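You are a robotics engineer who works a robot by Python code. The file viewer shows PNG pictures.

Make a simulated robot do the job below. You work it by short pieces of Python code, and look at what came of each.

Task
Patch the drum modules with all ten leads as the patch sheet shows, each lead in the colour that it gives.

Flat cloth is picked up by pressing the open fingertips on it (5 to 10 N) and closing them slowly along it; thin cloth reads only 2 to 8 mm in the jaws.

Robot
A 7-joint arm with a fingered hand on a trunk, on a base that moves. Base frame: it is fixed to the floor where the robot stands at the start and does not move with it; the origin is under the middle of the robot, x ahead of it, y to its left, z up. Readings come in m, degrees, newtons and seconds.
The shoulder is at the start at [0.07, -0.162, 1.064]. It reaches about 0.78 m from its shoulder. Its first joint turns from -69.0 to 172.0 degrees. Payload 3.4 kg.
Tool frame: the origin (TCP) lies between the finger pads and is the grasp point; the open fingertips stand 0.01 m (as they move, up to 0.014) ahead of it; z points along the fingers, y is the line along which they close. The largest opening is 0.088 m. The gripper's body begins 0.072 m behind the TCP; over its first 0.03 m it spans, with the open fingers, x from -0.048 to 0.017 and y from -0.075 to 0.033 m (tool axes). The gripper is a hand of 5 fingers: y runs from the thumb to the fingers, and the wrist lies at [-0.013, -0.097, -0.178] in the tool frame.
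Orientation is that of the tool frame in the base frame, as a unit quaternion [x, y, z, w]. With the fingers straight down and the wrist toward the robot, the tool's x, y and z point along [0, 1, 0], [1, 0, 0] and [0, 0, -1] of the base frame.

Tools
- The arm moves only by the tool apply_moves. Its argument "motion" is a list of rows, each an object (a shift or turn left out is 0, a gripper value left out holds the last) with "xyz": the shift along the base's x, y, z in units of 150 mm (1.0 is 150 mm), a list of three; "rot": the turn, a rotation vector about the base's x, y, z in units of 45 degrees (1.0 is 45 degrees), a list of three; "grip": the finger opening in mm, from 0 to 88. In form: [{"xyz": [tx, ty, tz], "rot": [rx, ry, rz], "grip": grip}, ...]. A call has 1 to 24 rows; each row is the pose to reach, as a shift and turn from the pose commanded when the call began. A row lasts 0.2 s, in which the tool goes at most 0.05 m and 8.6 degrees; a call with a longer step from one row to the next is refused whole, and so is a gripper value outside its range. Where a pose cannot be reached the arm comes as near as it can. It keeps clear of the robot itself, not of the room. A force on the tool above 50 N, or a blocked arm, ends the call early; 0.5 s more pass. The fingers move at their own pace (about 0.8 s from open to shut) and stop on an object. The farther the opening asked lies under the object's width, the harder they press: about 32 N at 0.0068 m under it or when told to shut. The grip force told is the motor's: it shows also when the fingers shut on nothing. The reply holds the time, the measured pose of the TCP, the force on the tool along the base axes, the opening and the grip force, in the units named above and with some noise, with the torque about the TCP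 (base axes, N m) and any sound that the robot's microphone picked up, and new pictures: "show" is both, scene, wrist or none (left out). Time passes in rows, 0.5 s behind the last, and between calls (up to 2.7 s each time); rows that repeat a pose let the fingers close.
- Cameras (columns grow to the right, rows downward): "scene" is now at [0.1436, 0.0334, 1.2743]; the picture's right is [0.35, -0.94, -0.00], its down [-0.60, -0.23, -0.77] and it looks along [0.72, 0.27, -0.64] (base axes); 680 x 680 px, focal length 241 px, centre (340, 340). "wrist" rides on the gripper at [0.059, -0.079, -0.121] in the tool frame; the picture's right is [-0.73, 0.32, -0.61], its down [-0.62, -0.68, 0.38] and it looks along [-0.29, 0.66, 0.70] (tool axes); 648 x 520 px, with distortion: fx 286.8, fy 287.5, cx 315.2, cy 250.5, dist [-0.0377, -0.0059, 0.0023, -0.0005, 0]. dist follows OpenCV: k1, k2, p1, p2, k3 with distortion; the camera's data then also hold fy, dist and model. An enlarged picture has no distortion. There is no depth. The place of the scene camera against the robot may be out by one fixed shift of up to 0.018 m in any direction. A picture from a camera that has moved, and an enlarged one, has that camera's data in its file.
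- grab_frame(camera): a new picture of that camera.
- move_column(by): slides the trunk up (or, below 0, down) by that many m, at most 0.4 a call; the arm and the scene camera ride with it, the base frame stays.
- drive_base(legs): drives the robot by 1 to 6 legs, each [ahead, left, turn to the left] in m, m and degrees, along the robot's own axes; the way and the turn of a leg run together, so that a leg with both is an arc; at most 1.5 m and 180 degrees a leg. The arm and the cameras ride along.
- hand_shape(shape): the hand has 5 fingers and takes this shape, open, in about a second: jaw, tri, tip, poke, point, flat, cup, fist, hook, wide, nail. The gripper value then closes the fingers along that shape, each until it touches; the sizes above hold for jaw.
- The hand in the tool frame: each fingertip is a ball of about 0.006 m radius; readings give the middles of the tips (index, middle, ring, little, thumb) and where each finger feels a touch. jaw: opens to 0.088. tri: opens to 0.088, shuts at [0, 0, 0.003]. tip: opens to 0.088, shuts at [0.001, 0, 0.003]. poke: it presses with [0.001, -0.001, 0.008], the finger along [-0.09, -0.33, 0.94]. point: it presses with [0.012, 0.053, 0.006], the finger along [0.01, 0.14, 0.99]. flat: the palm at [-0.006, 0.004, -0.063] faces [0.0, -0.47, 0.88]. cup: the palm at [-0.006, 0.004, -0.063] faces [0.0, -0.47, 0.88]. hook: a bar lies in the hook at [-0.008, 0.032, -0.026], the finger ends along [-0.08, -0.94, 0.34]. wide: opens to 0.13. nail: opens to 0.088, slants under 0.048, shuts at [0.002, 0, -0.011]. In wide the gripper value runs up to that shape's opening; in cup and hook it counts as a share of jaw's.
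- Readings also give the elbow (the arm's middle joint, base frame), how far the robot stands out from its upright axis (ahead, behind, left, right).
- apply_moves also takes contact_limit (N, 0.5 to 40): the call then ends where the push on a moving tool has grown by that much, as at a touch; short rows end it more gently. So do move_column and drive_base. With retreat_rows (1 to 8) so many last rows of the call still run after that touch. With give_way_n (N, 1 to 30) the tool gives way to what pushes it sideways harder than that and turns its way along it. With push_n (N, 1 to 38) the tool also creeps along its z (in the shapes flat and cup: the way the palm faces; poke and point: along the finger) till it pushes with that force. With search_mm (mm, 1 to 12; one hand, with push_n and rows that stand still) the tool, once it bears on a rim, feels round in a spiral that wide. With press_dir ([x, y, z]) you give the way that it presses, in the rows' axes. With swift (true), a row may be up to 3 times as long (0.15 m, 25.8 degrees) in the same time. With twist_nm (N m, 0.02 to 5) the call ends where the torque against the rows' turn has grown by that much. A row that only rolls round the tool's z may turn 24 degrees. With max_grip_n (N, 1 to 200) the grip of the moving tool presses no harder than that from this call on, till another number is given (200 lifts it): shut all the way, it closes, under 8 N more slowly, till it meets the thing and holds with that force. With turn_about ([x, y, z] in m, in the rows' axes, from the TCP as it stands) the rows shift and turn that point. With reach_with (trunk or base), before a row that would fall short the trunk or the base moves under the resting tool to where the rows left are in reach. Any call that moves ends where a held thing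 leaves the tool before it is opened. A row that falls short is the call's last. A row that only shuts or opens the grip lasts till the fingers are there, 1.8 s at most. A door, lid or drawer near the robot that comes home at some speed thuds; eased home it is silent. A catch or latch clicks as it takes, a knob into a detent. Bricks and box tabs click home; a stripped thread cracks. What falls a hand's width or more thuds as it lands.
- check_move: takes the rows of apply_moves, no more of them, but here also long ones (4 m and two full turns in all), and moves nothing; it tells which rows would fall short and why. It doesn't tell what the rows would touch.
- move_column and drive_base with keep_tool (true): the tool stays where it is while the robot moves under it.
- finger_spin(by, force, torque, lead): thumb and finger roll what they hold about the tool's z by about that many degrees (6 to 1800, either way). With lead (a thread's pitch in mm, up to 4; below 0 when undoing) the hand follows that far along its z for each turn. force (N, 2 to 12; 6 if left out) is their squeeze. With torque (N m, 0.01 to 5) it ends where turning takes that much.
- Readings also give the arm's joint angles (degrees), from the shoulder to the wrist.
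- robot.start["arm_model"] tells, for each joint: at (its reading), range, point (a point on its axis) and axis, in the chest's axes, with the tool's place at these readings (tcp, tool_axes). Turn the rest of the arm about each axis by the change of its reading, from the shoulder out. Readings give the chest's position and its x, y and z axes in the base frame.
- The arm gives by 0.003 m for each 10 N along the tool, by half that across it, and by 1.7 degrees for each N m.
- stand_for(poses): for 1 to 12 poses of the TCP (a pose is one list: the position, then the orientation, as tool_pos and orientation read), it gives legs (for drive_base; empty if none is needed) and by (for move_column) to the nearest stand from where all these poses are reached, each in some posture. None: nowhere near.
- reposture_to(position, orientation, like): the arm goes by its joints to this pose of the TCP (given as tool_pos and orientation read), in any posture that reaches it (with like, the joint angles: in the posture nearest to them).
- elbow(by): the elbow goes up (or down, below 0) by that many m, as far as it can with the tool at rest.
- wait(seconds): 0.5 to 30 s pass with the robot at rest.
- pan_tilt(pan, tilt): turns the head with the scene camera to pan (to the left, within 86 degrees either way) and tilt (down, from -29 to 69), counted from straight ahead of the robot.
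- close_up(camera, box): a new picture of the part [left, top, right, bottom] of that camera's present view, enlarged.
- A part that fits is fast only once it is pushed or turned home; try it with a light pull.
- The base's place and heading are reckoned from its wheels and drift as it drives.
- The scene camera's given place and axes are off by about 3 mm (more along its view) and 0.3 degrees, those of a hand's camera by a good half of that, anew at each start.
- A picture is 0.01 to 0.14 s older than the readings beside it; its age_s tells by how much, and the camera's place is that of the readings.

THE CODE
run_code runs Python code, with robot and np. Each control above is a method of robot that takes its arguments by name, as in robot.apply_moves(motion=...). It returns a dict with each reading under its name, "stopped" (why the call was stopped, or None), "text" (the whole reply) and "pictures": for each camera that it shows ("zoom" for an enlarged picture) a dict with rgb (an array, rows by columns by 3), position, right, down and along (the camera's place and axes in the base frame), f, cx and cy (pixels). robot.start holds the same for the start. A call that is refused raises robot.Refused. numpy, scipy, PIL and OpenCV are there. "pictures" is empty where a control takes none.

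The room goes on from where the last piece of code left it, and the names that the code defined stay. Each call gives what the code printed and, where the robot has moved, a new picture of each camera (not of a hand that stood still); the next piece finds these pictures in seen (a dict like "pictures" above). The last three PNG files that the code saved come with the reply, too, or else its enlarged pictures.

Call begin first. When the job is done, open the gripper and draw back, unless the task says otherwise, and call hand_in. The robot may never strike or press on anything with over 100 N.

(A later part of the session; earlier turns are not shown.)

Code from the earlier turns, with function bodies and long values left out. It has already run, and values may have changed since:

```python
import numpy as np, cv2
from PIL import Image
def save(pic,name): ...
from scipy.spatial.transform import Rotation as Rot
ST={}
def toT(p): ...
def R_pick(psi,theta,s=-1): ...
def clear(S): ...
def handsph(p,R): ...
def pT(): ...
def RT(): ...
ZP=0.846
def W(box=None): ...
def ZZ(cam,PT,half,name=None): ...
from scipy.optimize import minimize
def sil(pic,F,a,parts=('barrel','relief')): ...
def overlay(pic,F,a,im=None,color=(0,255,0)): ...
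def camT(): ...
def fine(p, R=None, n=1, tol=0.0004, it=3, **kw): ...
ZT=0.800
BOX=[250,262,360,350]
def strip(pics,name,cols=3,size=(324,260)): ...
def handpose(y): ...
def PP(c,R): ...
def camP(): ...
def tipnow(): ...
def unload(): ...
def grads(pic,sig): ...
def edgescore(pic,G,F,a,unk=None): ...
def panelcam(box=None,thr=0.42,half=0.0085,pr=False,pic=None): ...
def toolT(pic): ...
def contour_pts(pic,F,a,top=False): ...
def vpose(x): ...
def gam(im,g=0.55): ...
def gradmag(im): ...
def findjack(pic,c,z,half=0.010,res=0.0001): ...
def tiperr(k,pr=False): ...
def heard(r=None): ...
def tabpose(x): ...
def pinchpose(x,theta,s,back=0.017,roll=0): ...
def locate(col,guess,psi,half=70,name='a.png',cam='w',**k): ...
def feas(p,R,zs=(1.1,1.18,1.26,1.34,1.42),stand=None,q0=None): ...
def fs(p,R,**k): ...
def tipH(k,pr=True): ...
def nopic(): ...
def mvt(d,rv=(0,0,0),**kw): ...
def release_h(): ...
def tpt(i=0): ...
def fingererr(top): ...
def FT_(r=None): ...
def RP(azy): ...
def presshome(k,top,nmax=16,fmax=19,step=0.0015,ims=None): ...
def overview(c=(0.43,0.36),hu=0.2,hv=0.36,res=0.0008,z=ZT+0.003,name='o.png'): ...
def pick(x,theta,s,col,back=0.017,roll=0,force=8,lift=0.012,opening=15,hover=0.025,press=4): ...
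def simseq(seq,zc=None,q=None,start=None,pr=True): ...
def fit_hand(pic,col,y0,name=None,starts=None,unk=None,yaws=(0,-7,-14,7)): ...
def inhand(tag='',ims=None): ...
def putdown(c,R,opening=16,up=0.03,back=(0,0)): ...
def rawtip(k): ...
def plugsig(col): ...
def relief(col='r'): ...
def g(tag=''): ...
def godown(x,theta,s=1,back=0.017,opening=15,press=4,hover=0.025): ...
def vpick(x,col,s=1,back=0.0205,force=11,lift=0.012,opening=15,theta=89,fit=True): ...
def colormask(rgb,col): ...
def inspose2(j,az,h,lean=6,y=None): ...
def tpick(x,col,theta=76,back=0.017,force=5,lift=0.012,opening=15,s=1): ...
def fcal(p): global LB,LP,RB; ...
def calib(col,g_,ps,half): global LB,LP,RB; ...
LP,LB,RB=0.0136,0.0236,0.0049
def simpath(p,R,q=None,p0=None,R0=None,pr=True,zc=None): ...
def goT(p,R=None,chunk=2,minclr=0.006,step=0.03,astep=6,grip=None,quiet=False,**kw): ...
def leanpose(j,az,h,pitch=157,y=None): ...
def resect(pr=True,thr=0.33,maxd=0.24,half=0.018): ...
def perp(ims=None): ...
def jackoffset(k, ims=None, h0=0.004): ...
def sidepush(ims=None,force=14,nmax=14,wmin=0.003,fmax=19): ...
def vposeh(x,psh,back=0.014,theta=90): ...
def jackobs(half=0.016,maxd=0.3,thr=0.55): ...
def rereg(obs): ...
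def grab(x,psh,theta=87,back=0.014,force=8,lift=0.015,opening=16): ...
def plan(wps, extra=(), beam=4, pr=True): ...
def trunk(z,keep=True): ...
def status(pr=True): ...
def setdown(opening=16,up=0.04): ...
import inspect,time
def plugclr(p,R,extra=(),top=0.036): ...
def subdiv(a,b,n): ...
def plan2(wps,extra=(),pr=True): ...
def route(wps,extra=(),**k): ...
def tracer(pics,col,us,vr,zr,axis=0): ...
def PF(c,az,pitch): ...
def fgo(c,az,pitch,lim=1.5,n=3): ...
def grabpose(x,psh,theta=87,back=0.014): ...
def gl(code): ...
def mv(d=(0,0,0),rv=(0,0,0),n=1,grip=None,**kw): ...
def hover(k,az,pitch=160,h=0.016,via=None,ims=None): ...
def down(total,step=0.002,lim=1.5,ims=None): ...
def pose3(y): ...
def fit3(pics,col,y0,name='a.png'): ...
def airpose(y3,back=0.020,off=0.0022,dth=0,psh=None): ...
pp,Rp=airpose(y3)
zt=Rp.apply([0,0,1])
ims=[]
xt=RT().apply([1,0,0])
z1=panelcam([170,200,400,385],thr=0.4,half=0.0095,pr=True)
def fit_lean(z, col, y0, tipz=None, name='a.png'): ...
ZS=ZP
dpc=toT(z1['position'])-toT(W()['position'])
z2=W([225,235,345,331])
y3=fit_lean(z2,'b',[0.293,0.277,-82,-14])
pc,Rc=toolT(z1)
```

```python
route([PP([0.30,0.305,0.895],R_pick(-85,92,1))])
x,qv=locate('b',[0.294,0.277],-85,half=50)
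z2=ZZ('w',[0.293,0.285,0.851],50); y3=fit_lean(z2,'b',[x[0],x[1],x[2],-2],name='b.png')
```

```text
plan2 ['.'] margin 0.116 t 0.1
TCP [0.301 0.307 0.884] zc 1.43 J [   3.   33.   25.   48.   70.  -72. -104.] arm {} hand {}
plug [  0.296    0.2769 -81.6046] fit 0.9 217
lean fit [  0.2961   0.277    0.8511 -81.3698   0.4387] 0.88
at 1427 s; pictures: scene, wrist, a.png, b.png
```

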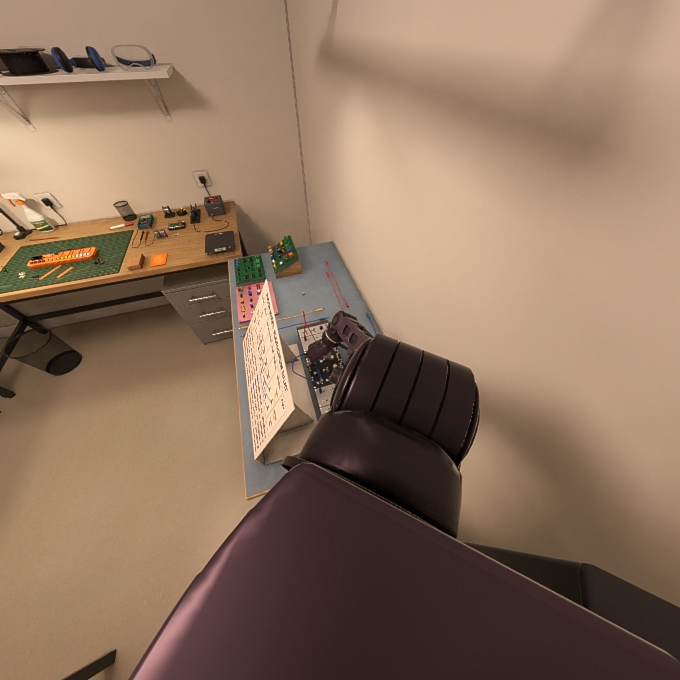

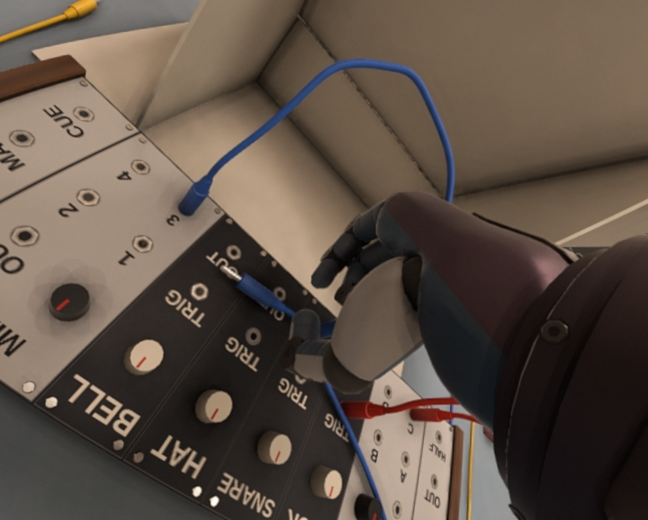

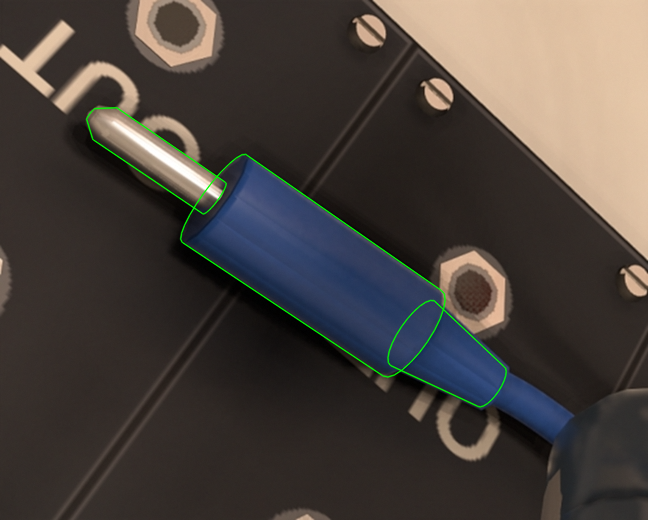

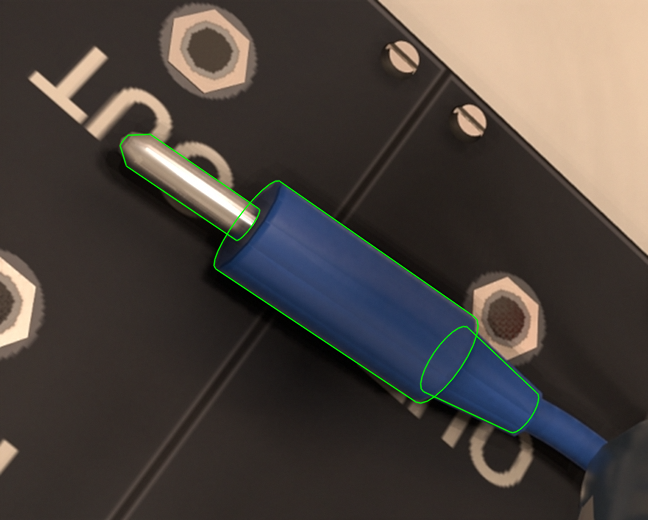

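```python
vpick(x,'b',back=0.0185,force=11,theta=87)
```

```text
TCP [0.291 0.296 0.867] zc 1.43 J [  12.   34.   20.   32.   69.  -74. -111.] arm {} hand {}
[0.293 0.297 0.837] [  26.   36.   12.    2.   74.  -67. -129.] err 0.0203 arm {} hand {'case': -0.005}
Traceback (most recent call last):
  File "code269", line 1, in <module>
    vpick(x,'b',back=0.0185,force=11,theta=87)
    ~~~~~^^^^^^^^^^^^^^^^^^^^^^^^^^^^^^^^^^^^^
  File "code174", line 2, in vpick
    pp,Rp=godown(x,theta,s,back=back,opening=opening); ims=[W(BOX)]
          ~~~~~~^^^^^^^^^^^^^^^^^^^^^^^^^^^^^^^^^^^^^
  File "code171", line 8, in godown
    run([(pp+[0,0,hover],Rp)],minclr=0.008); assert simseq([(pp-[0,0,0.004],Rp)],pr=False)
                                                    ~~~~~~^^^^^^^^^^^^^^^^^^^^^^^^^^^^^^^^
AssertionError
at 1428 s; pictures: scene, wrist
```

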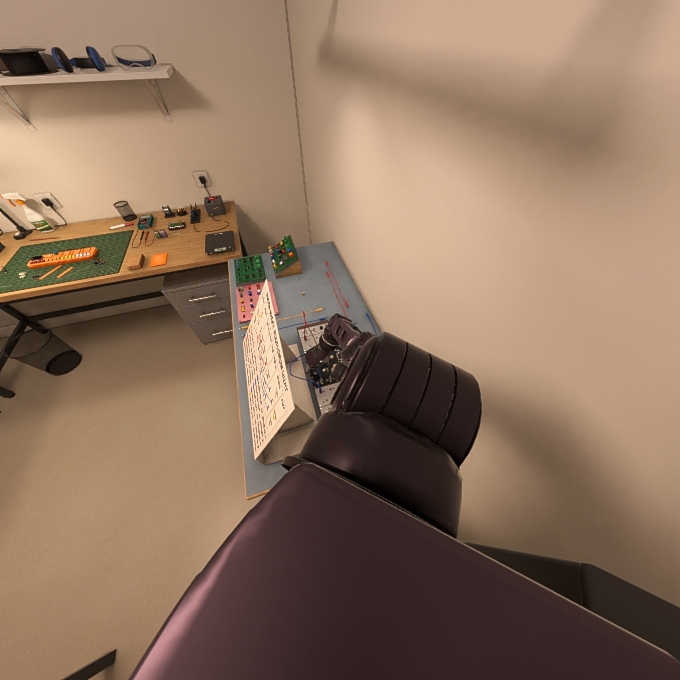

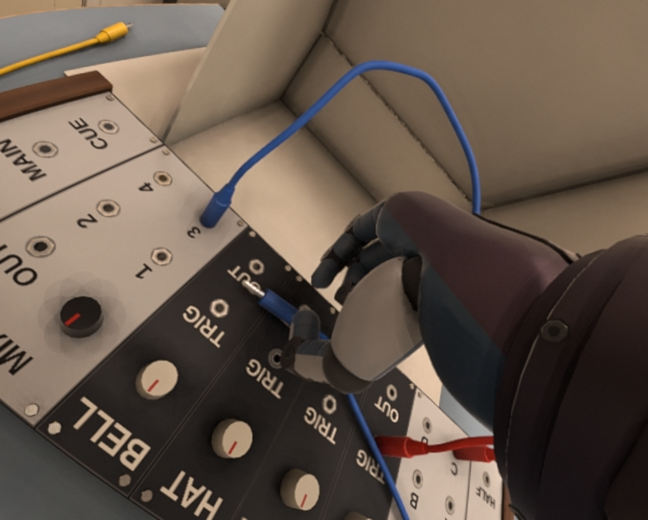

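```python
src=inspect.getsource(plan).replace("new.append((m+min(ST['marg'],0.08)*0.3+min(jm,15)*0.001-c2","new.append((min(m,0.04)+min(ST['marg'],0.05)*0.3+min(jm,10)*0.0007-max(0,35-q2[3])*0.0005-c2")
exec(src); PLAN_SRC=src
trunk(1.33)
vpick(x,'b',back=0.0185,force=11,theta=87)
```

```text
TCP [0.295 0.296 0.865] zc 1.33 J [ -6.  41.  20.  70.  79. -80. -85.] arm {} hand {}
down: err mm [-1.1 -0.2 -0.4] F [-0.4, 0.6, 3.9]
lift w 5.9 N 11.3 Fz 0.6 tips [  3.5   7.  -11. ] [  2.4 -10.8 -10.8] t [  2.6   4.5 -11.1] [  2.2  -6.5 -11.7]
in hand [-85.3  -2.6  17.1  -1.2  -1.1] off [-0.1  0.2  1.1] 202
at 1439 s; pictures: scene, wrist, pick.png
```

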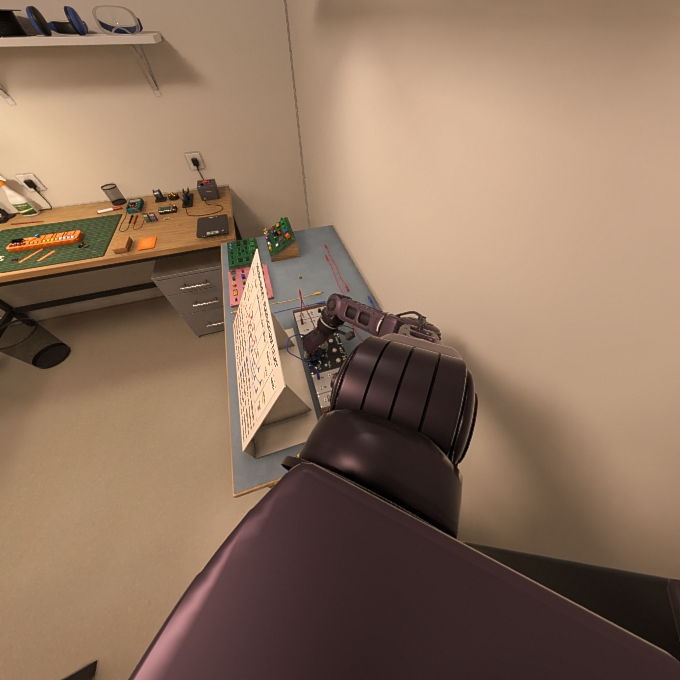

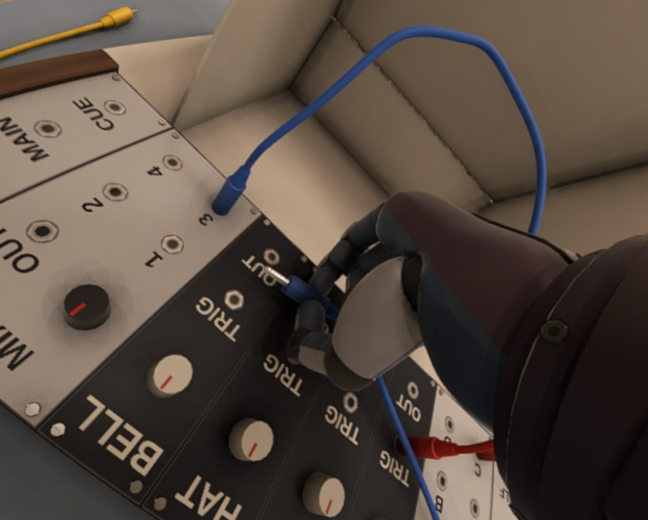

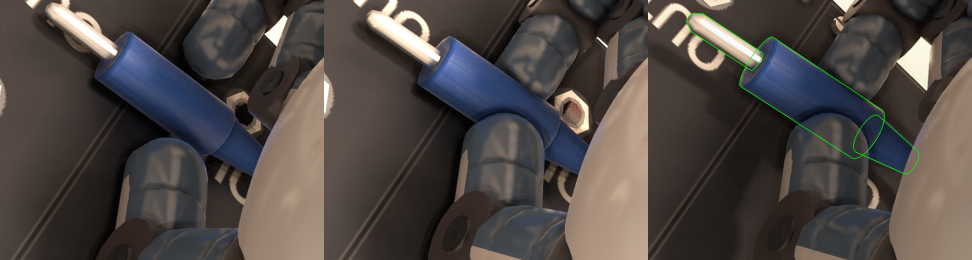

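```python
ims=[]
route([PP([0.30,0.30,0.895],R_pick(-80,105,1)),PP([0.295,0.305,0.91],R_pick(-62,140,1))],step=0.02,astep=5); inhand('',ims); g('')
e,dv,side,ax=hover('HO',131,172,h=0.036,ims=ims); ims.append(W()); g(''); strip(ims,'a.png',cols=3,size=(430,345))
```

```text
plan2 ['.', '.'] margin 0.048 t 3.6
TCP [0.289 0.314 0.904] zc 1.33 J [ -20.   24.   42.   87.   87.  -67. -141.] arm {} hand {}
 hand [-89.2 -13.6  17.4  -2.5  -1.1] q 138 grip 0.0038 10.7
 w 3.8 N 10.7 Fz -1.0 tips [  6.3   5.4 -11.2] [  1.2 -10.2 -12. ] t [  6.6   2.3 -10.8] [  3.2  -5.7 -10.5]
clr {'3': 0.0136} 0.001
plan2 [('z', 1.19), '.'] margin 0.022 t 1.2
TCP [0.274 0.313 0.913] zc 1.19 J [ -21.   25.   50.   91.  122.  -74. -160.] arm {} hand {'case': 0.003}
hover hand [-101.3  -17.2   18.2   -2.9   -1.4] q 146 grip 0.0035 10.8
resect ['HT', '1'] shift [ 1.5  0.6 -0.3] [-0.09 -0.03 -0.05] res 0.2
tipH [ 7.1 -3.2 35.8] depth -7.8 side 0.7 n 2 axis [ 15.  -11.3]
 w 3.5 N 10.8 Fz 0.1 tips [ 6.3  5.2 -9.4] [  2.9 -10.3 -12.8] t [  5.7   3.1 -11. ] [  4.   -5.8 -10. ]
at 1457 s; pictures: scene, wrist, a.png
```

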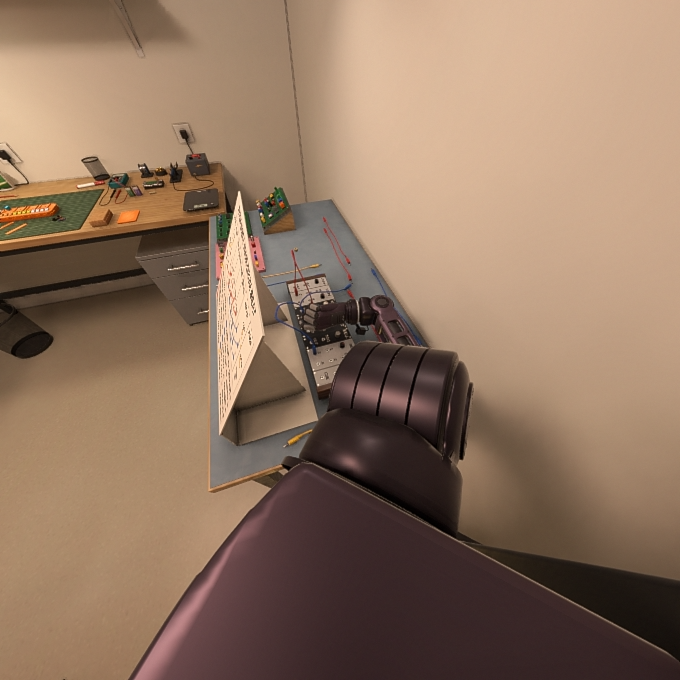

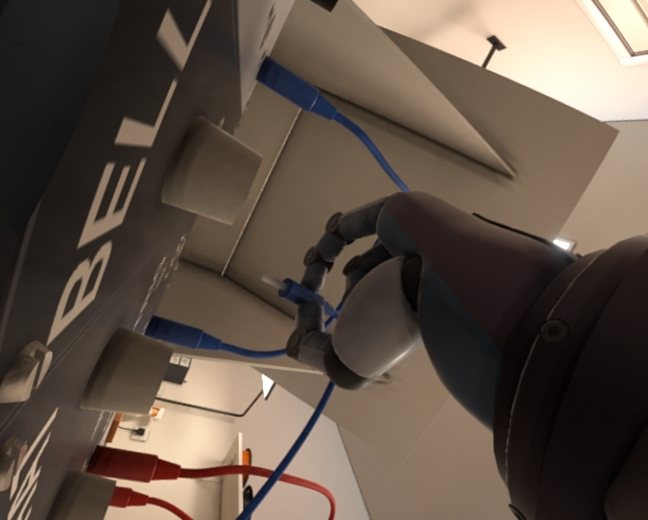

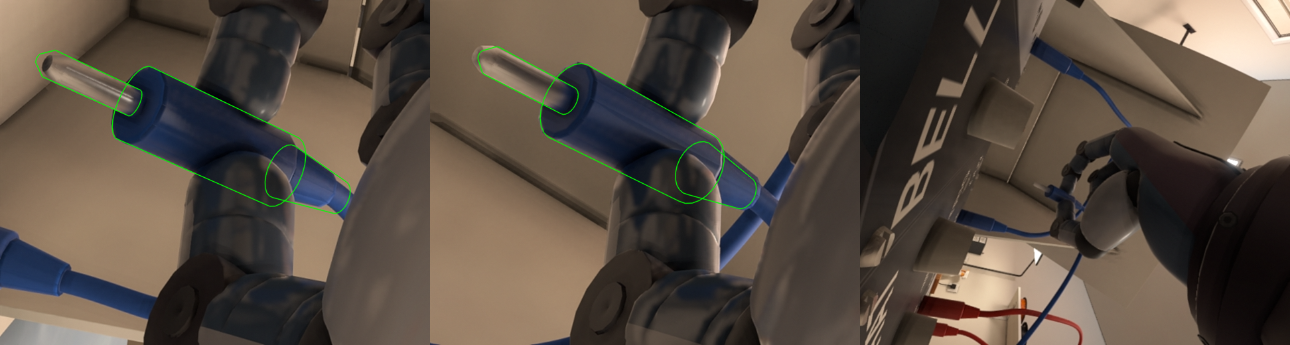

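```python
ims=[]
r=mv([0.004,0,0.012],n=3)
route([PP([0.315,0.28,0.925],R_pick(-58,152,1)),PP([0.375,0.20,0.905],R_pick(-75,130,1)),PP([0.385,0.165,0.90],R_pick(-78,125,1))],step=0.02,astep=5); inhand('',ims); g(''); ims.append(W()); ims.append(ZZ('h',[0.43,0.38,0.82],70)); strip(ims,'a.png',cols=3,size=(430,345))
```

```text
plan2 [('z', 1.26), '.', '.', ('z', 1.4), '.'] margin 0.053 t 4.4
TCP [0.381 0.172 0.894] zc 1.4 J [ -34.    6.   50.   93.   82.  -65. -137.] arm {} hand {}
 hand [-92.6 -10.7  15.9  -3.2  -1.9] q 164 grip 0.0035 11.6
 w 3.5 N 11.6 Fz -0.4 tips [ 3.1  5.8 -9.2] [  0.5 -10.1 -11.9] t [ 0.4  4.  -8.5] [  0.5  -5.4 -10.3]
at 1473 s; pictures: scene, wrist, a.png
```

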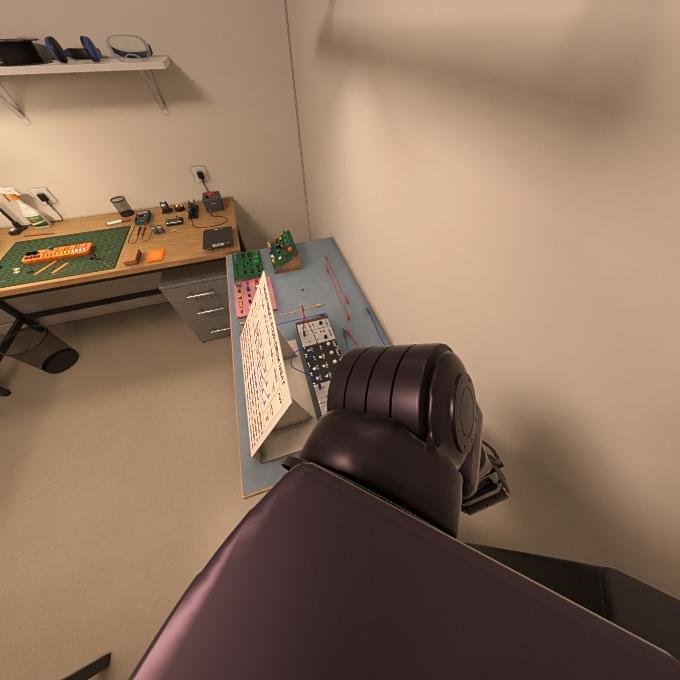

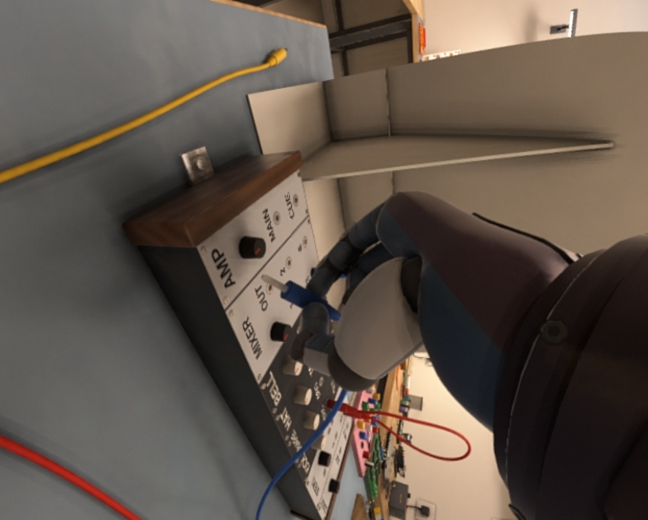

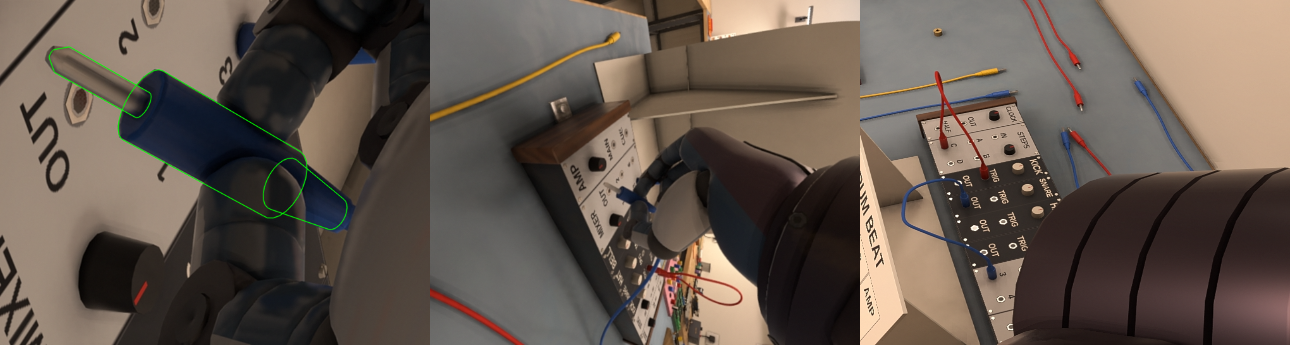

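```python
def leanpose(j,az,h,pitch=157,y=None,rmax=6):
    y=ST['y'] if y is None else y; F,a=handpose(y); R=R_pick(az-180,pitch,1)
    hz=np.array([np.cos(np.radians(az)),np.sin(np.radians(az)),0]); sd=np.cross([0,0,1],hz); aw=R.apply(a)
    R=Rot.from_rotvec(hz*np.clip(-np.arctan2(aw@sd,-aw[2]),-np.radians(rmax),np.radians(rmax)))*R
    return np.array([j[0],j[1],ZP+h])-R.apply(F+a*LP),R
ims=[]
e,dv,side,ax=hover('HO',132,165,h=0.026,via=[PP([0.34,0.24,0.915],R_pick(-62,150,1))],ims=ims); ims.append(W()); g(''); ims.append(ZZ('h',[0.36,0.36,0.87],60)); strip(ims,'a.png',cols=3,size=(430,345))
```

```text
clr {'3': 0.0141, 'SO': 0.0189} 0.007
plan2 [('z', 1.33), '.', ('z', 1.19), '.'] margin 0.03 t 5.2
TCP [0.265 0.313 0.901] zc 1.19 J [ -21.   28.   48.   94.  113.  -74. -156.] arm {} hand {'case': 0.011}
hover hand [-90.9 -13.8  14.8  -4.1  -1.8] q 154 grip 0.0035 11.0
resect ['KO', 'HT', 'HO', '1'] shift [ 0.2  0.4 -0.2] [0.   0.   0.12] res 0.4
tipH [-0.4  1.5 26.9] depth 0.9 side -1.3 n 4 axis [15.9 -6.2]
 w 3.5 N 11.0 Fz 0.8 tips [  3.2   5.6 -11.2] [ -0.8 -10.4 -12.8] t [ 1.2  2.9 -7.8] [-0.3 -7.  -9.6]
at 1484 s; pictures: scene, wrist, a.png
```

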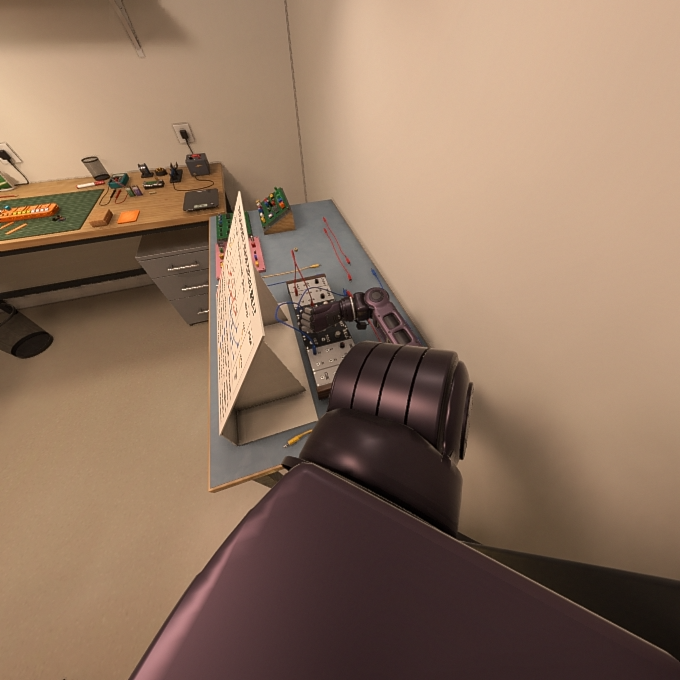

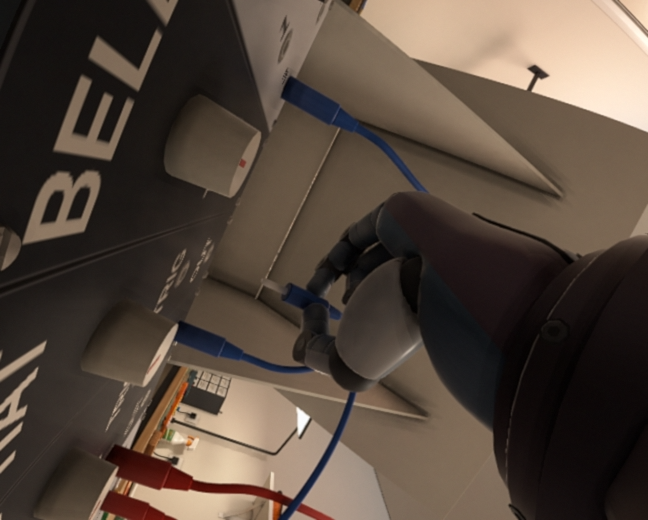

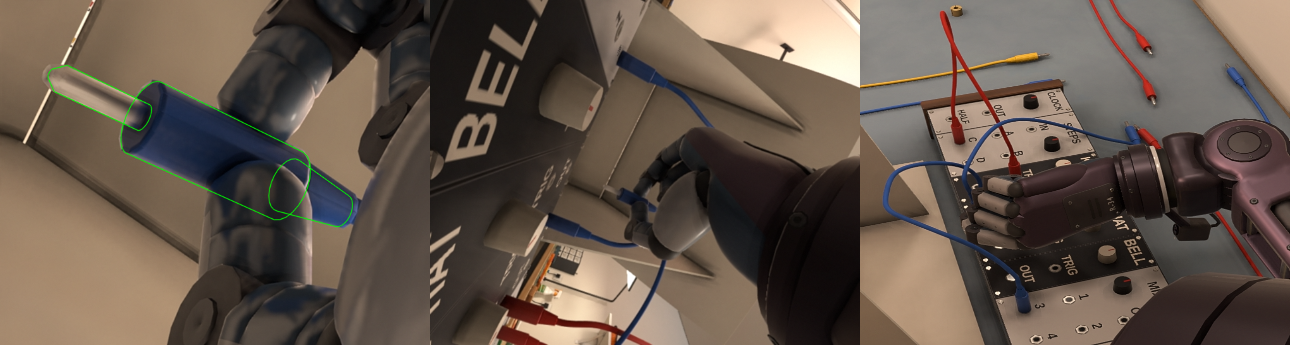

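```python
a=W(BOX); y,im=fit_hand(a,'b',ST['y']*[1,0.5,1,1,1],yaws=(-4,-9,-14)); print(y*[1,1,1000,1000,1000],ST['q'])
Image.fromarray(np.hstack([gam(a['rgb']) if False else a['rgb'],im])).save('a.png')
```

```text
[-90.9621 -13.8405  14.7937  -4.0576  -1.7929] 154.36038219297208
at 1484 s; pictures: a.png
```

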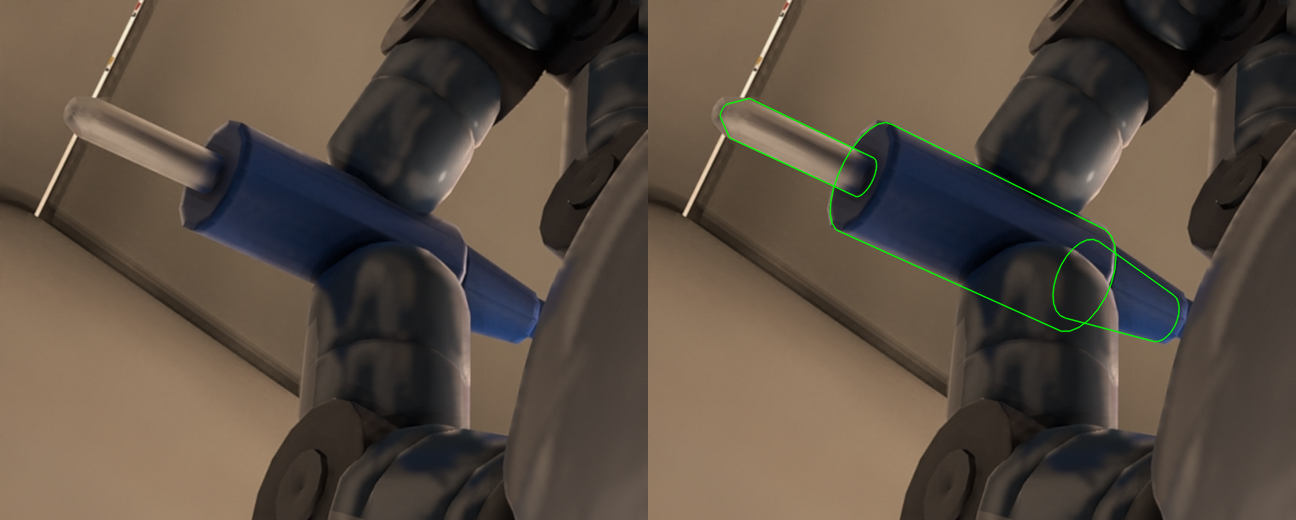

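```python
src=inspect.getsource(contour_pts)
src=src.replace("for t in (-0.0004,0,0.0004): P.append(F+a*LP+b*t); T.append(b)","arc(LP,0.0006,*((-70,70) if vw@a<0 else (110,250)),12); line(LP-0.0014,0.00167,LP-0.0001,0.00068,4); arc(-LB-0.010,0.0023,*((-65,65) if vw@a>0 else (115,245)),10)")
contour_pts0=contour_pts; exec(src); CP_SRC=src
y,im=fit_hand(a,'b',ST['y']*[1,0.7,1,1,1],yaws=(-6,-9,-12,-15)); print(y*[1,1,1000,1000,1000],ST['q'])
for f_,y_ in ST['cands']: print(round(f_,1),(y_*[1,1,1000,1000,1000]).round(1))
Image.fromarray(im).save('a.png')
```

```text
[-89.6397 -13.4435  15.0887  -3.0384  -2.2248] 177.7801092008615
-161.7 [-82.2  -8.9  15.   -3.5  -2. ]
-167.2 [-83.8  -9.9  15.2  -2.5  -2.6]
-172.8 [-89.7 -13.3  15.3  -2.5  -2.6]
-168.5 [-86.8 -11.4  15.4  -3.3  -2.2]
-175.9 [-89.2 -13.3  15.2  -2.9  -2.3]
-174.4 [-88.9 -13.   15.2  -3.   -2.3]
-132.5 [-91.8 -14.2  12.8  -3.2  -2.3]
-177.7 [-89.6 -13.4  15.1  -3.   -2.2]
at 1484 s; pictures: a.png
```

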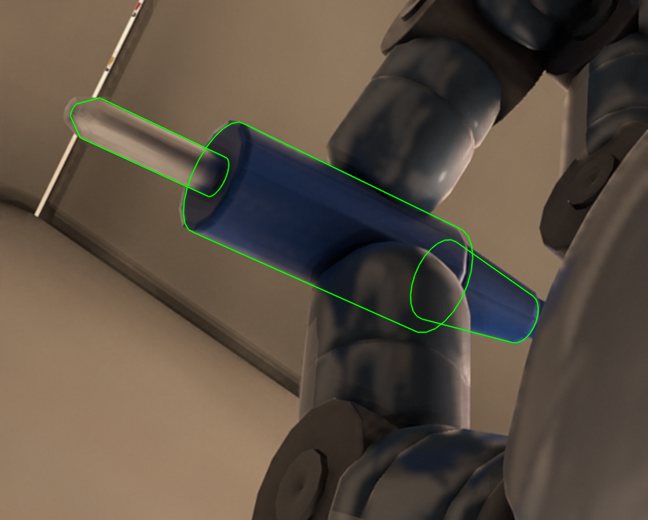

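```python
ST['y']=y; ims=[]
e,dv,side,ax=tipH('HO')
r=mv(-e+[0,0,0.017],n=3,contact_limit=2); inhand('',ims); e,dv,side,ax=tipH('HO'); g('')
ST['reg']=e-rawtip('HO')
def tipR(k): return rawtip(k)+ST['reg']
r=mv(-e+[0,0,0.003],n=4,contact_limit=2); e=tipR('HO'); print((e*1000).round(1),clear(handsph(pT(),RT())))
r=mv(-e+[0,0,0.002],n=2,contact_limit=2); print((tipR('HO')*1000).round(1)); ims.append(W(BOX))
r,d=down(0.0048,step=0.0012,lim=1.5); print((tipR('HO')*1000).round(1)); g(''); ims.append(W(BOX)); ims.append(ZZ('h',[0.29,0.31,0.87],28)); strip(ims,'a.png',cols=2,size=(486,390))
```

```text
resect ['KO', 'HT', 'HO', '1'] shift [ 0.2  0.4 -0.2] [0.   0.   0.12] res 0.4
tipH [ 0.1  1.4 26.8] depth 0.3 side -1.3 n 4 axis [14.8 -5.6]
 hand [-89.6 -13.5  14.9  -3.4  -2.1] q 172 grip 0.0035 11.2
tipH [-0.7 -0.9 17.2] depth 0.4 side 1.1 n 0 axis [14.9 -5.6]
 w 3.5 N 11.2 Fz -0.8 tips [  3.2   5.6 -11.2] [ -0.8 -10.4 -12.8] t [ 0.9  3.2 -8.4] [  0.4  -5.6 -10.1]
[-2.  -0.6  2.4] {'wall': 0.114, 'table': 0.022, 'case': 0.005, 'sheet': 0.039, 'lamp': 0.721}
[2.  0.5 1.3]
1.2 [-0.8, -0.2, 1.1] None 0.0035 | 2.4 [0.1, 0.5, 0.0] STOP 0.0029 | 
[-0.4  0.   0.8]
 w 2.9 N 11.1 Fz 0.0 tips [  3.7   5.2 -11.5] [ -3.   -9.9 -12. ] t [ 0.6  2.4 -7.5] [-1.4 -6.2 -9.8]
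at 1490 s; pictures: scene, wrist, a.png
```

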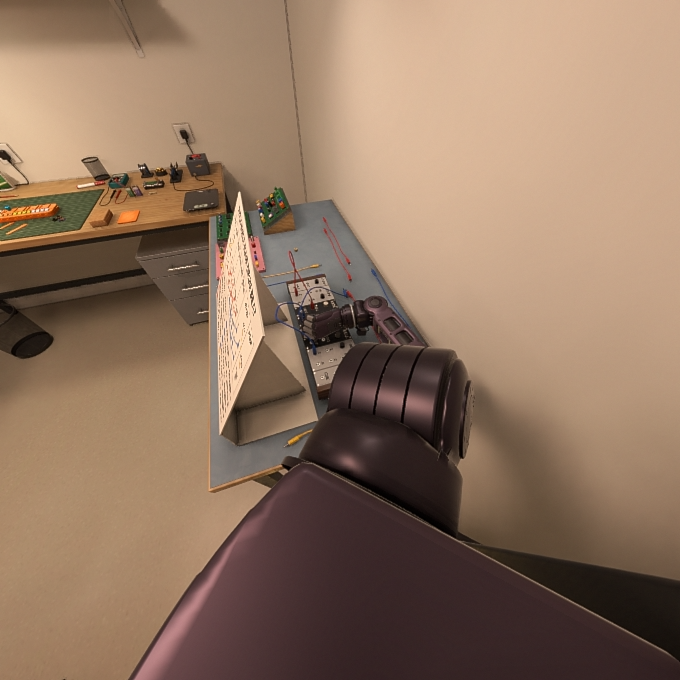

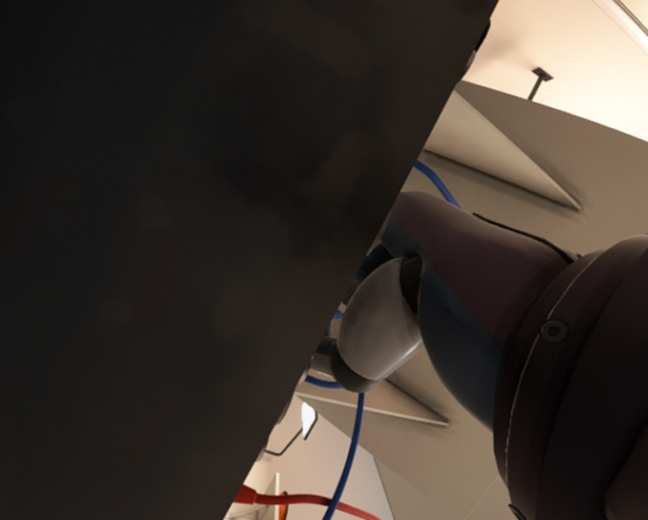

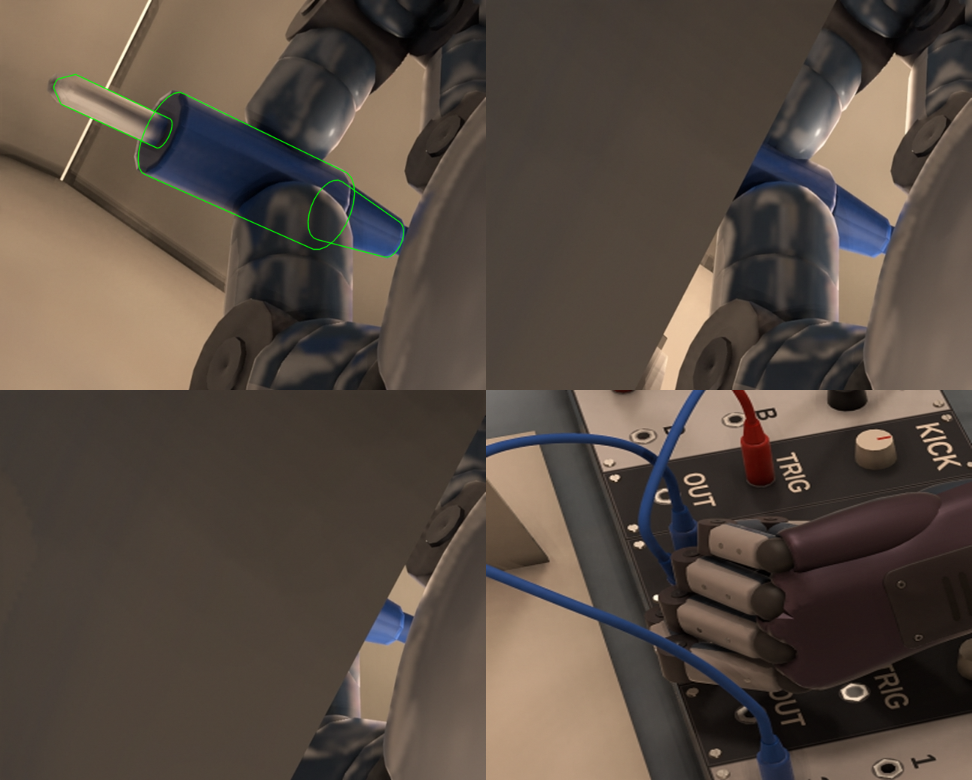

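```python
ims=[]
r=mv([0.002,0,0.012],n=3); r=mv([0,0,0.014],n=3); inhand('',ims); g(''); e,dv,side,ax=tipH('HO'); status(); ims.append(W()); strip(ims,'a.png',cols=2,size=(600,480))
```

```text
hand [-92.6 -18.8  13.9  -4.6  -2.5] q 190 grip 0.0032 11.2
 w 3.2 N 11.2 Fz -0.3 tips [  3.7   5.2 -11.5] [ -1.5 -10.8 -12.1] t [ 1.5  2.  -8.2] [-0.8 -6.7 -9.5]
resect ['KO', 'HT', 'HO', '1'] shift [-0.2 -0.5 -0.6] [-0.07  0.02  0.08] res 0.4
tipH [ 6.3  4.4 26.7] depth -4.9 side -5.9 n 4 axis [20.4 -3.8]
TCP [0.271 0.314 0.901] zc 1.19 J [ -26.   31.   45.   93.  120.  -70. -159.] arm {} hand {'case': 0.015}
at 1492 s; pictures: scene, wrist, a.png
```

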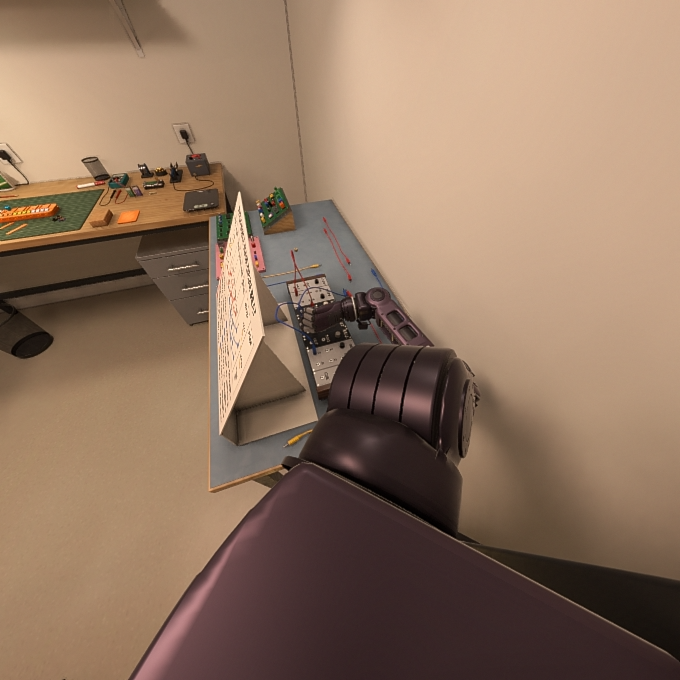

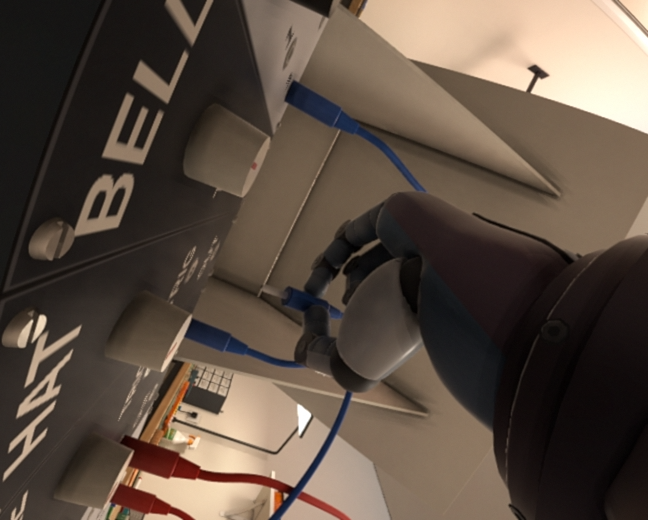

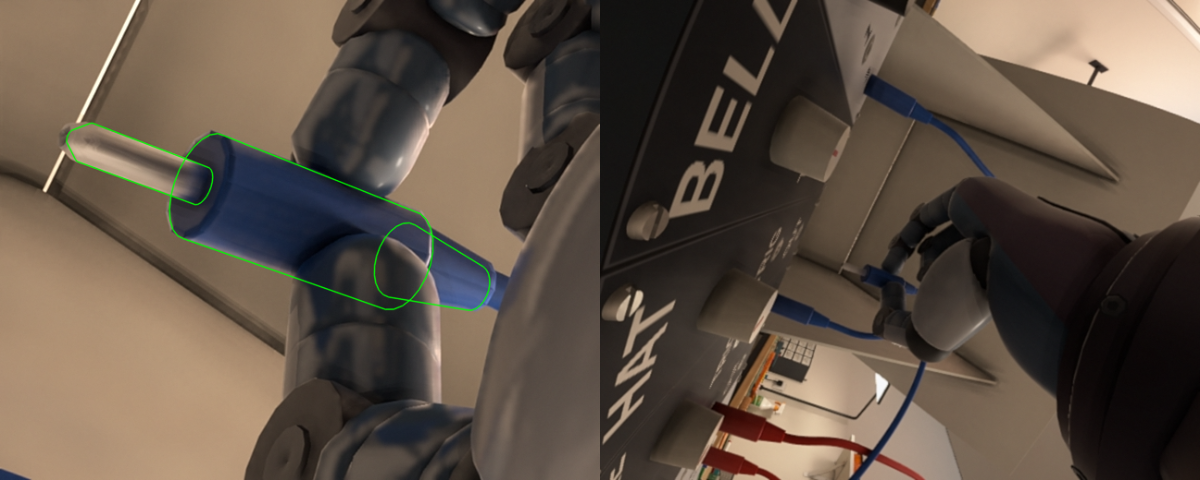

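```python
ZS=ZT; ims=[]
route([PP([0.32,0.27,0.915],R_pick(-58,150,1)),PP([0.39,0.21,0.90],R_pick(-80,122,1)),PP([0.445,0.185,0.862],R_pick(-108,98,1)),PP([0.449,0.18,0.825],R_pick(-112,92,1))],step=0.02,astep=5); inhand('',ims); g('')
tp,aw=tipnow(); print(tp,np.degrees(np.arctan2(aw[1],aw[0])),np.degrees(np.arcsin(aw[2])))
strip(ims,'a.png',cols=1)
```

```text
plan2 [('z', 1.26), '.', '.', '.', '.'] margin 0.037 t 7.0
TCP [0.45  0.183 0.813] zc 1.26 J [-38.  16.  59.  98.  75. -76. -77.] arm {'wall': 0.034} hand {'table': 0.017, 'case': 0.007}
 hand [-84.8 -13.6  14.4  -5.3  -2.3] q 189 grip 0.0027 10.9
 w 2.7 N 10.9 Fz -0.1 tips [  3.4   5.  -10.9] [ -1.9  -9.9 -11.7] t [ 0.7  2.2 -7.7] [-0.7 -6.4 -8.6]
[0.4455 0.1533 0.8152] -98.44585884199438 -6.92285342076537
at 1516 s; pictures: scene, wrist, a.png
```

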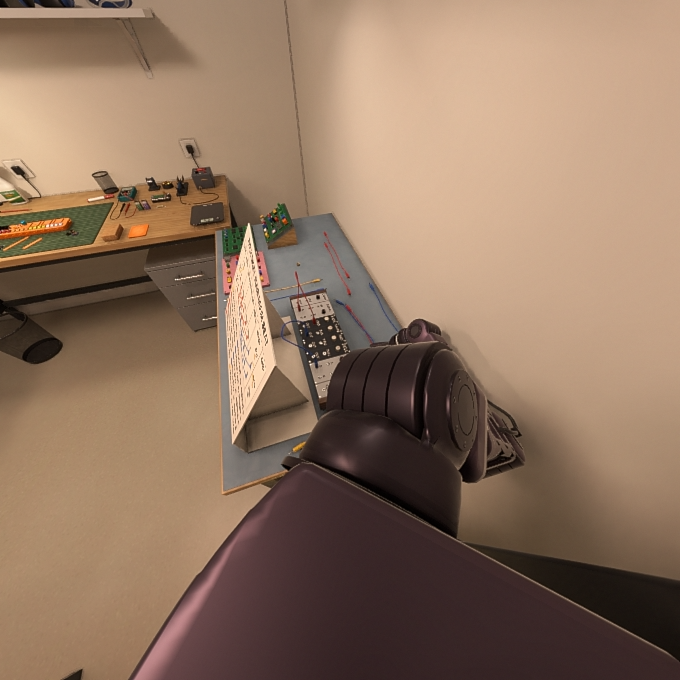

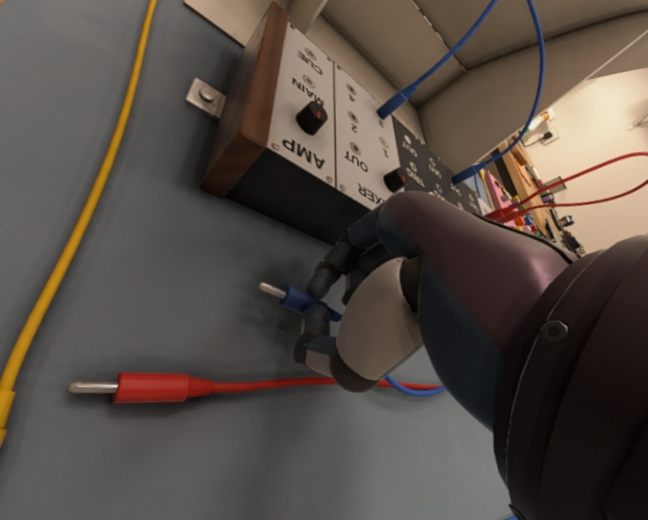

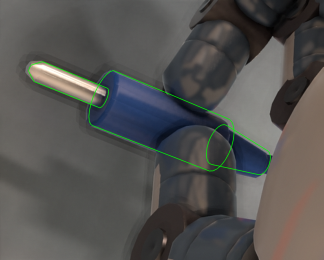

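```python
def setdown(opening=16,up=0.022,dz=0.0):
    F_,a_=handpose(ST['y']); pc,Rc=camT(); Fw=pc+Rc.apply(F_); aw=Rc.apply(a_)
    c=camP(); r=mv([0,0,ZS+0.0055+dz-c[2]],n=6,contact_limit=1.5)
    r=mv(grip=opening,n=2,max_grip_n=5); r=mv([0,0,0.010],n=2); route([(pT()+[0,0,up],RT())])
    return Fw[:2],np.degrees(np.arctan2(aw[1],aw[0]))
Fw,ps_=setdown(dz=0.002)
x,qv=locate('b',Fw,ps_,half=50); save(ZZ('h',[0.45,0.35,0.80],70),'b.png')
```

```text
[elbow] plan2 [('z', 1.4), '.'] margin 0.044 t 0.4
TCP [0.445 0.184 0.83 ] zc 1.4 J [ -26.   17.   52.   68.   74.  -65. -100.] arm {'wall': 0.045} hand {'case': 0.012}
plug [  0.453    0.1638 -69.2883] fit 0.82 209
at 1525 s; pictures: scene, wrist, a.png, b.png
```

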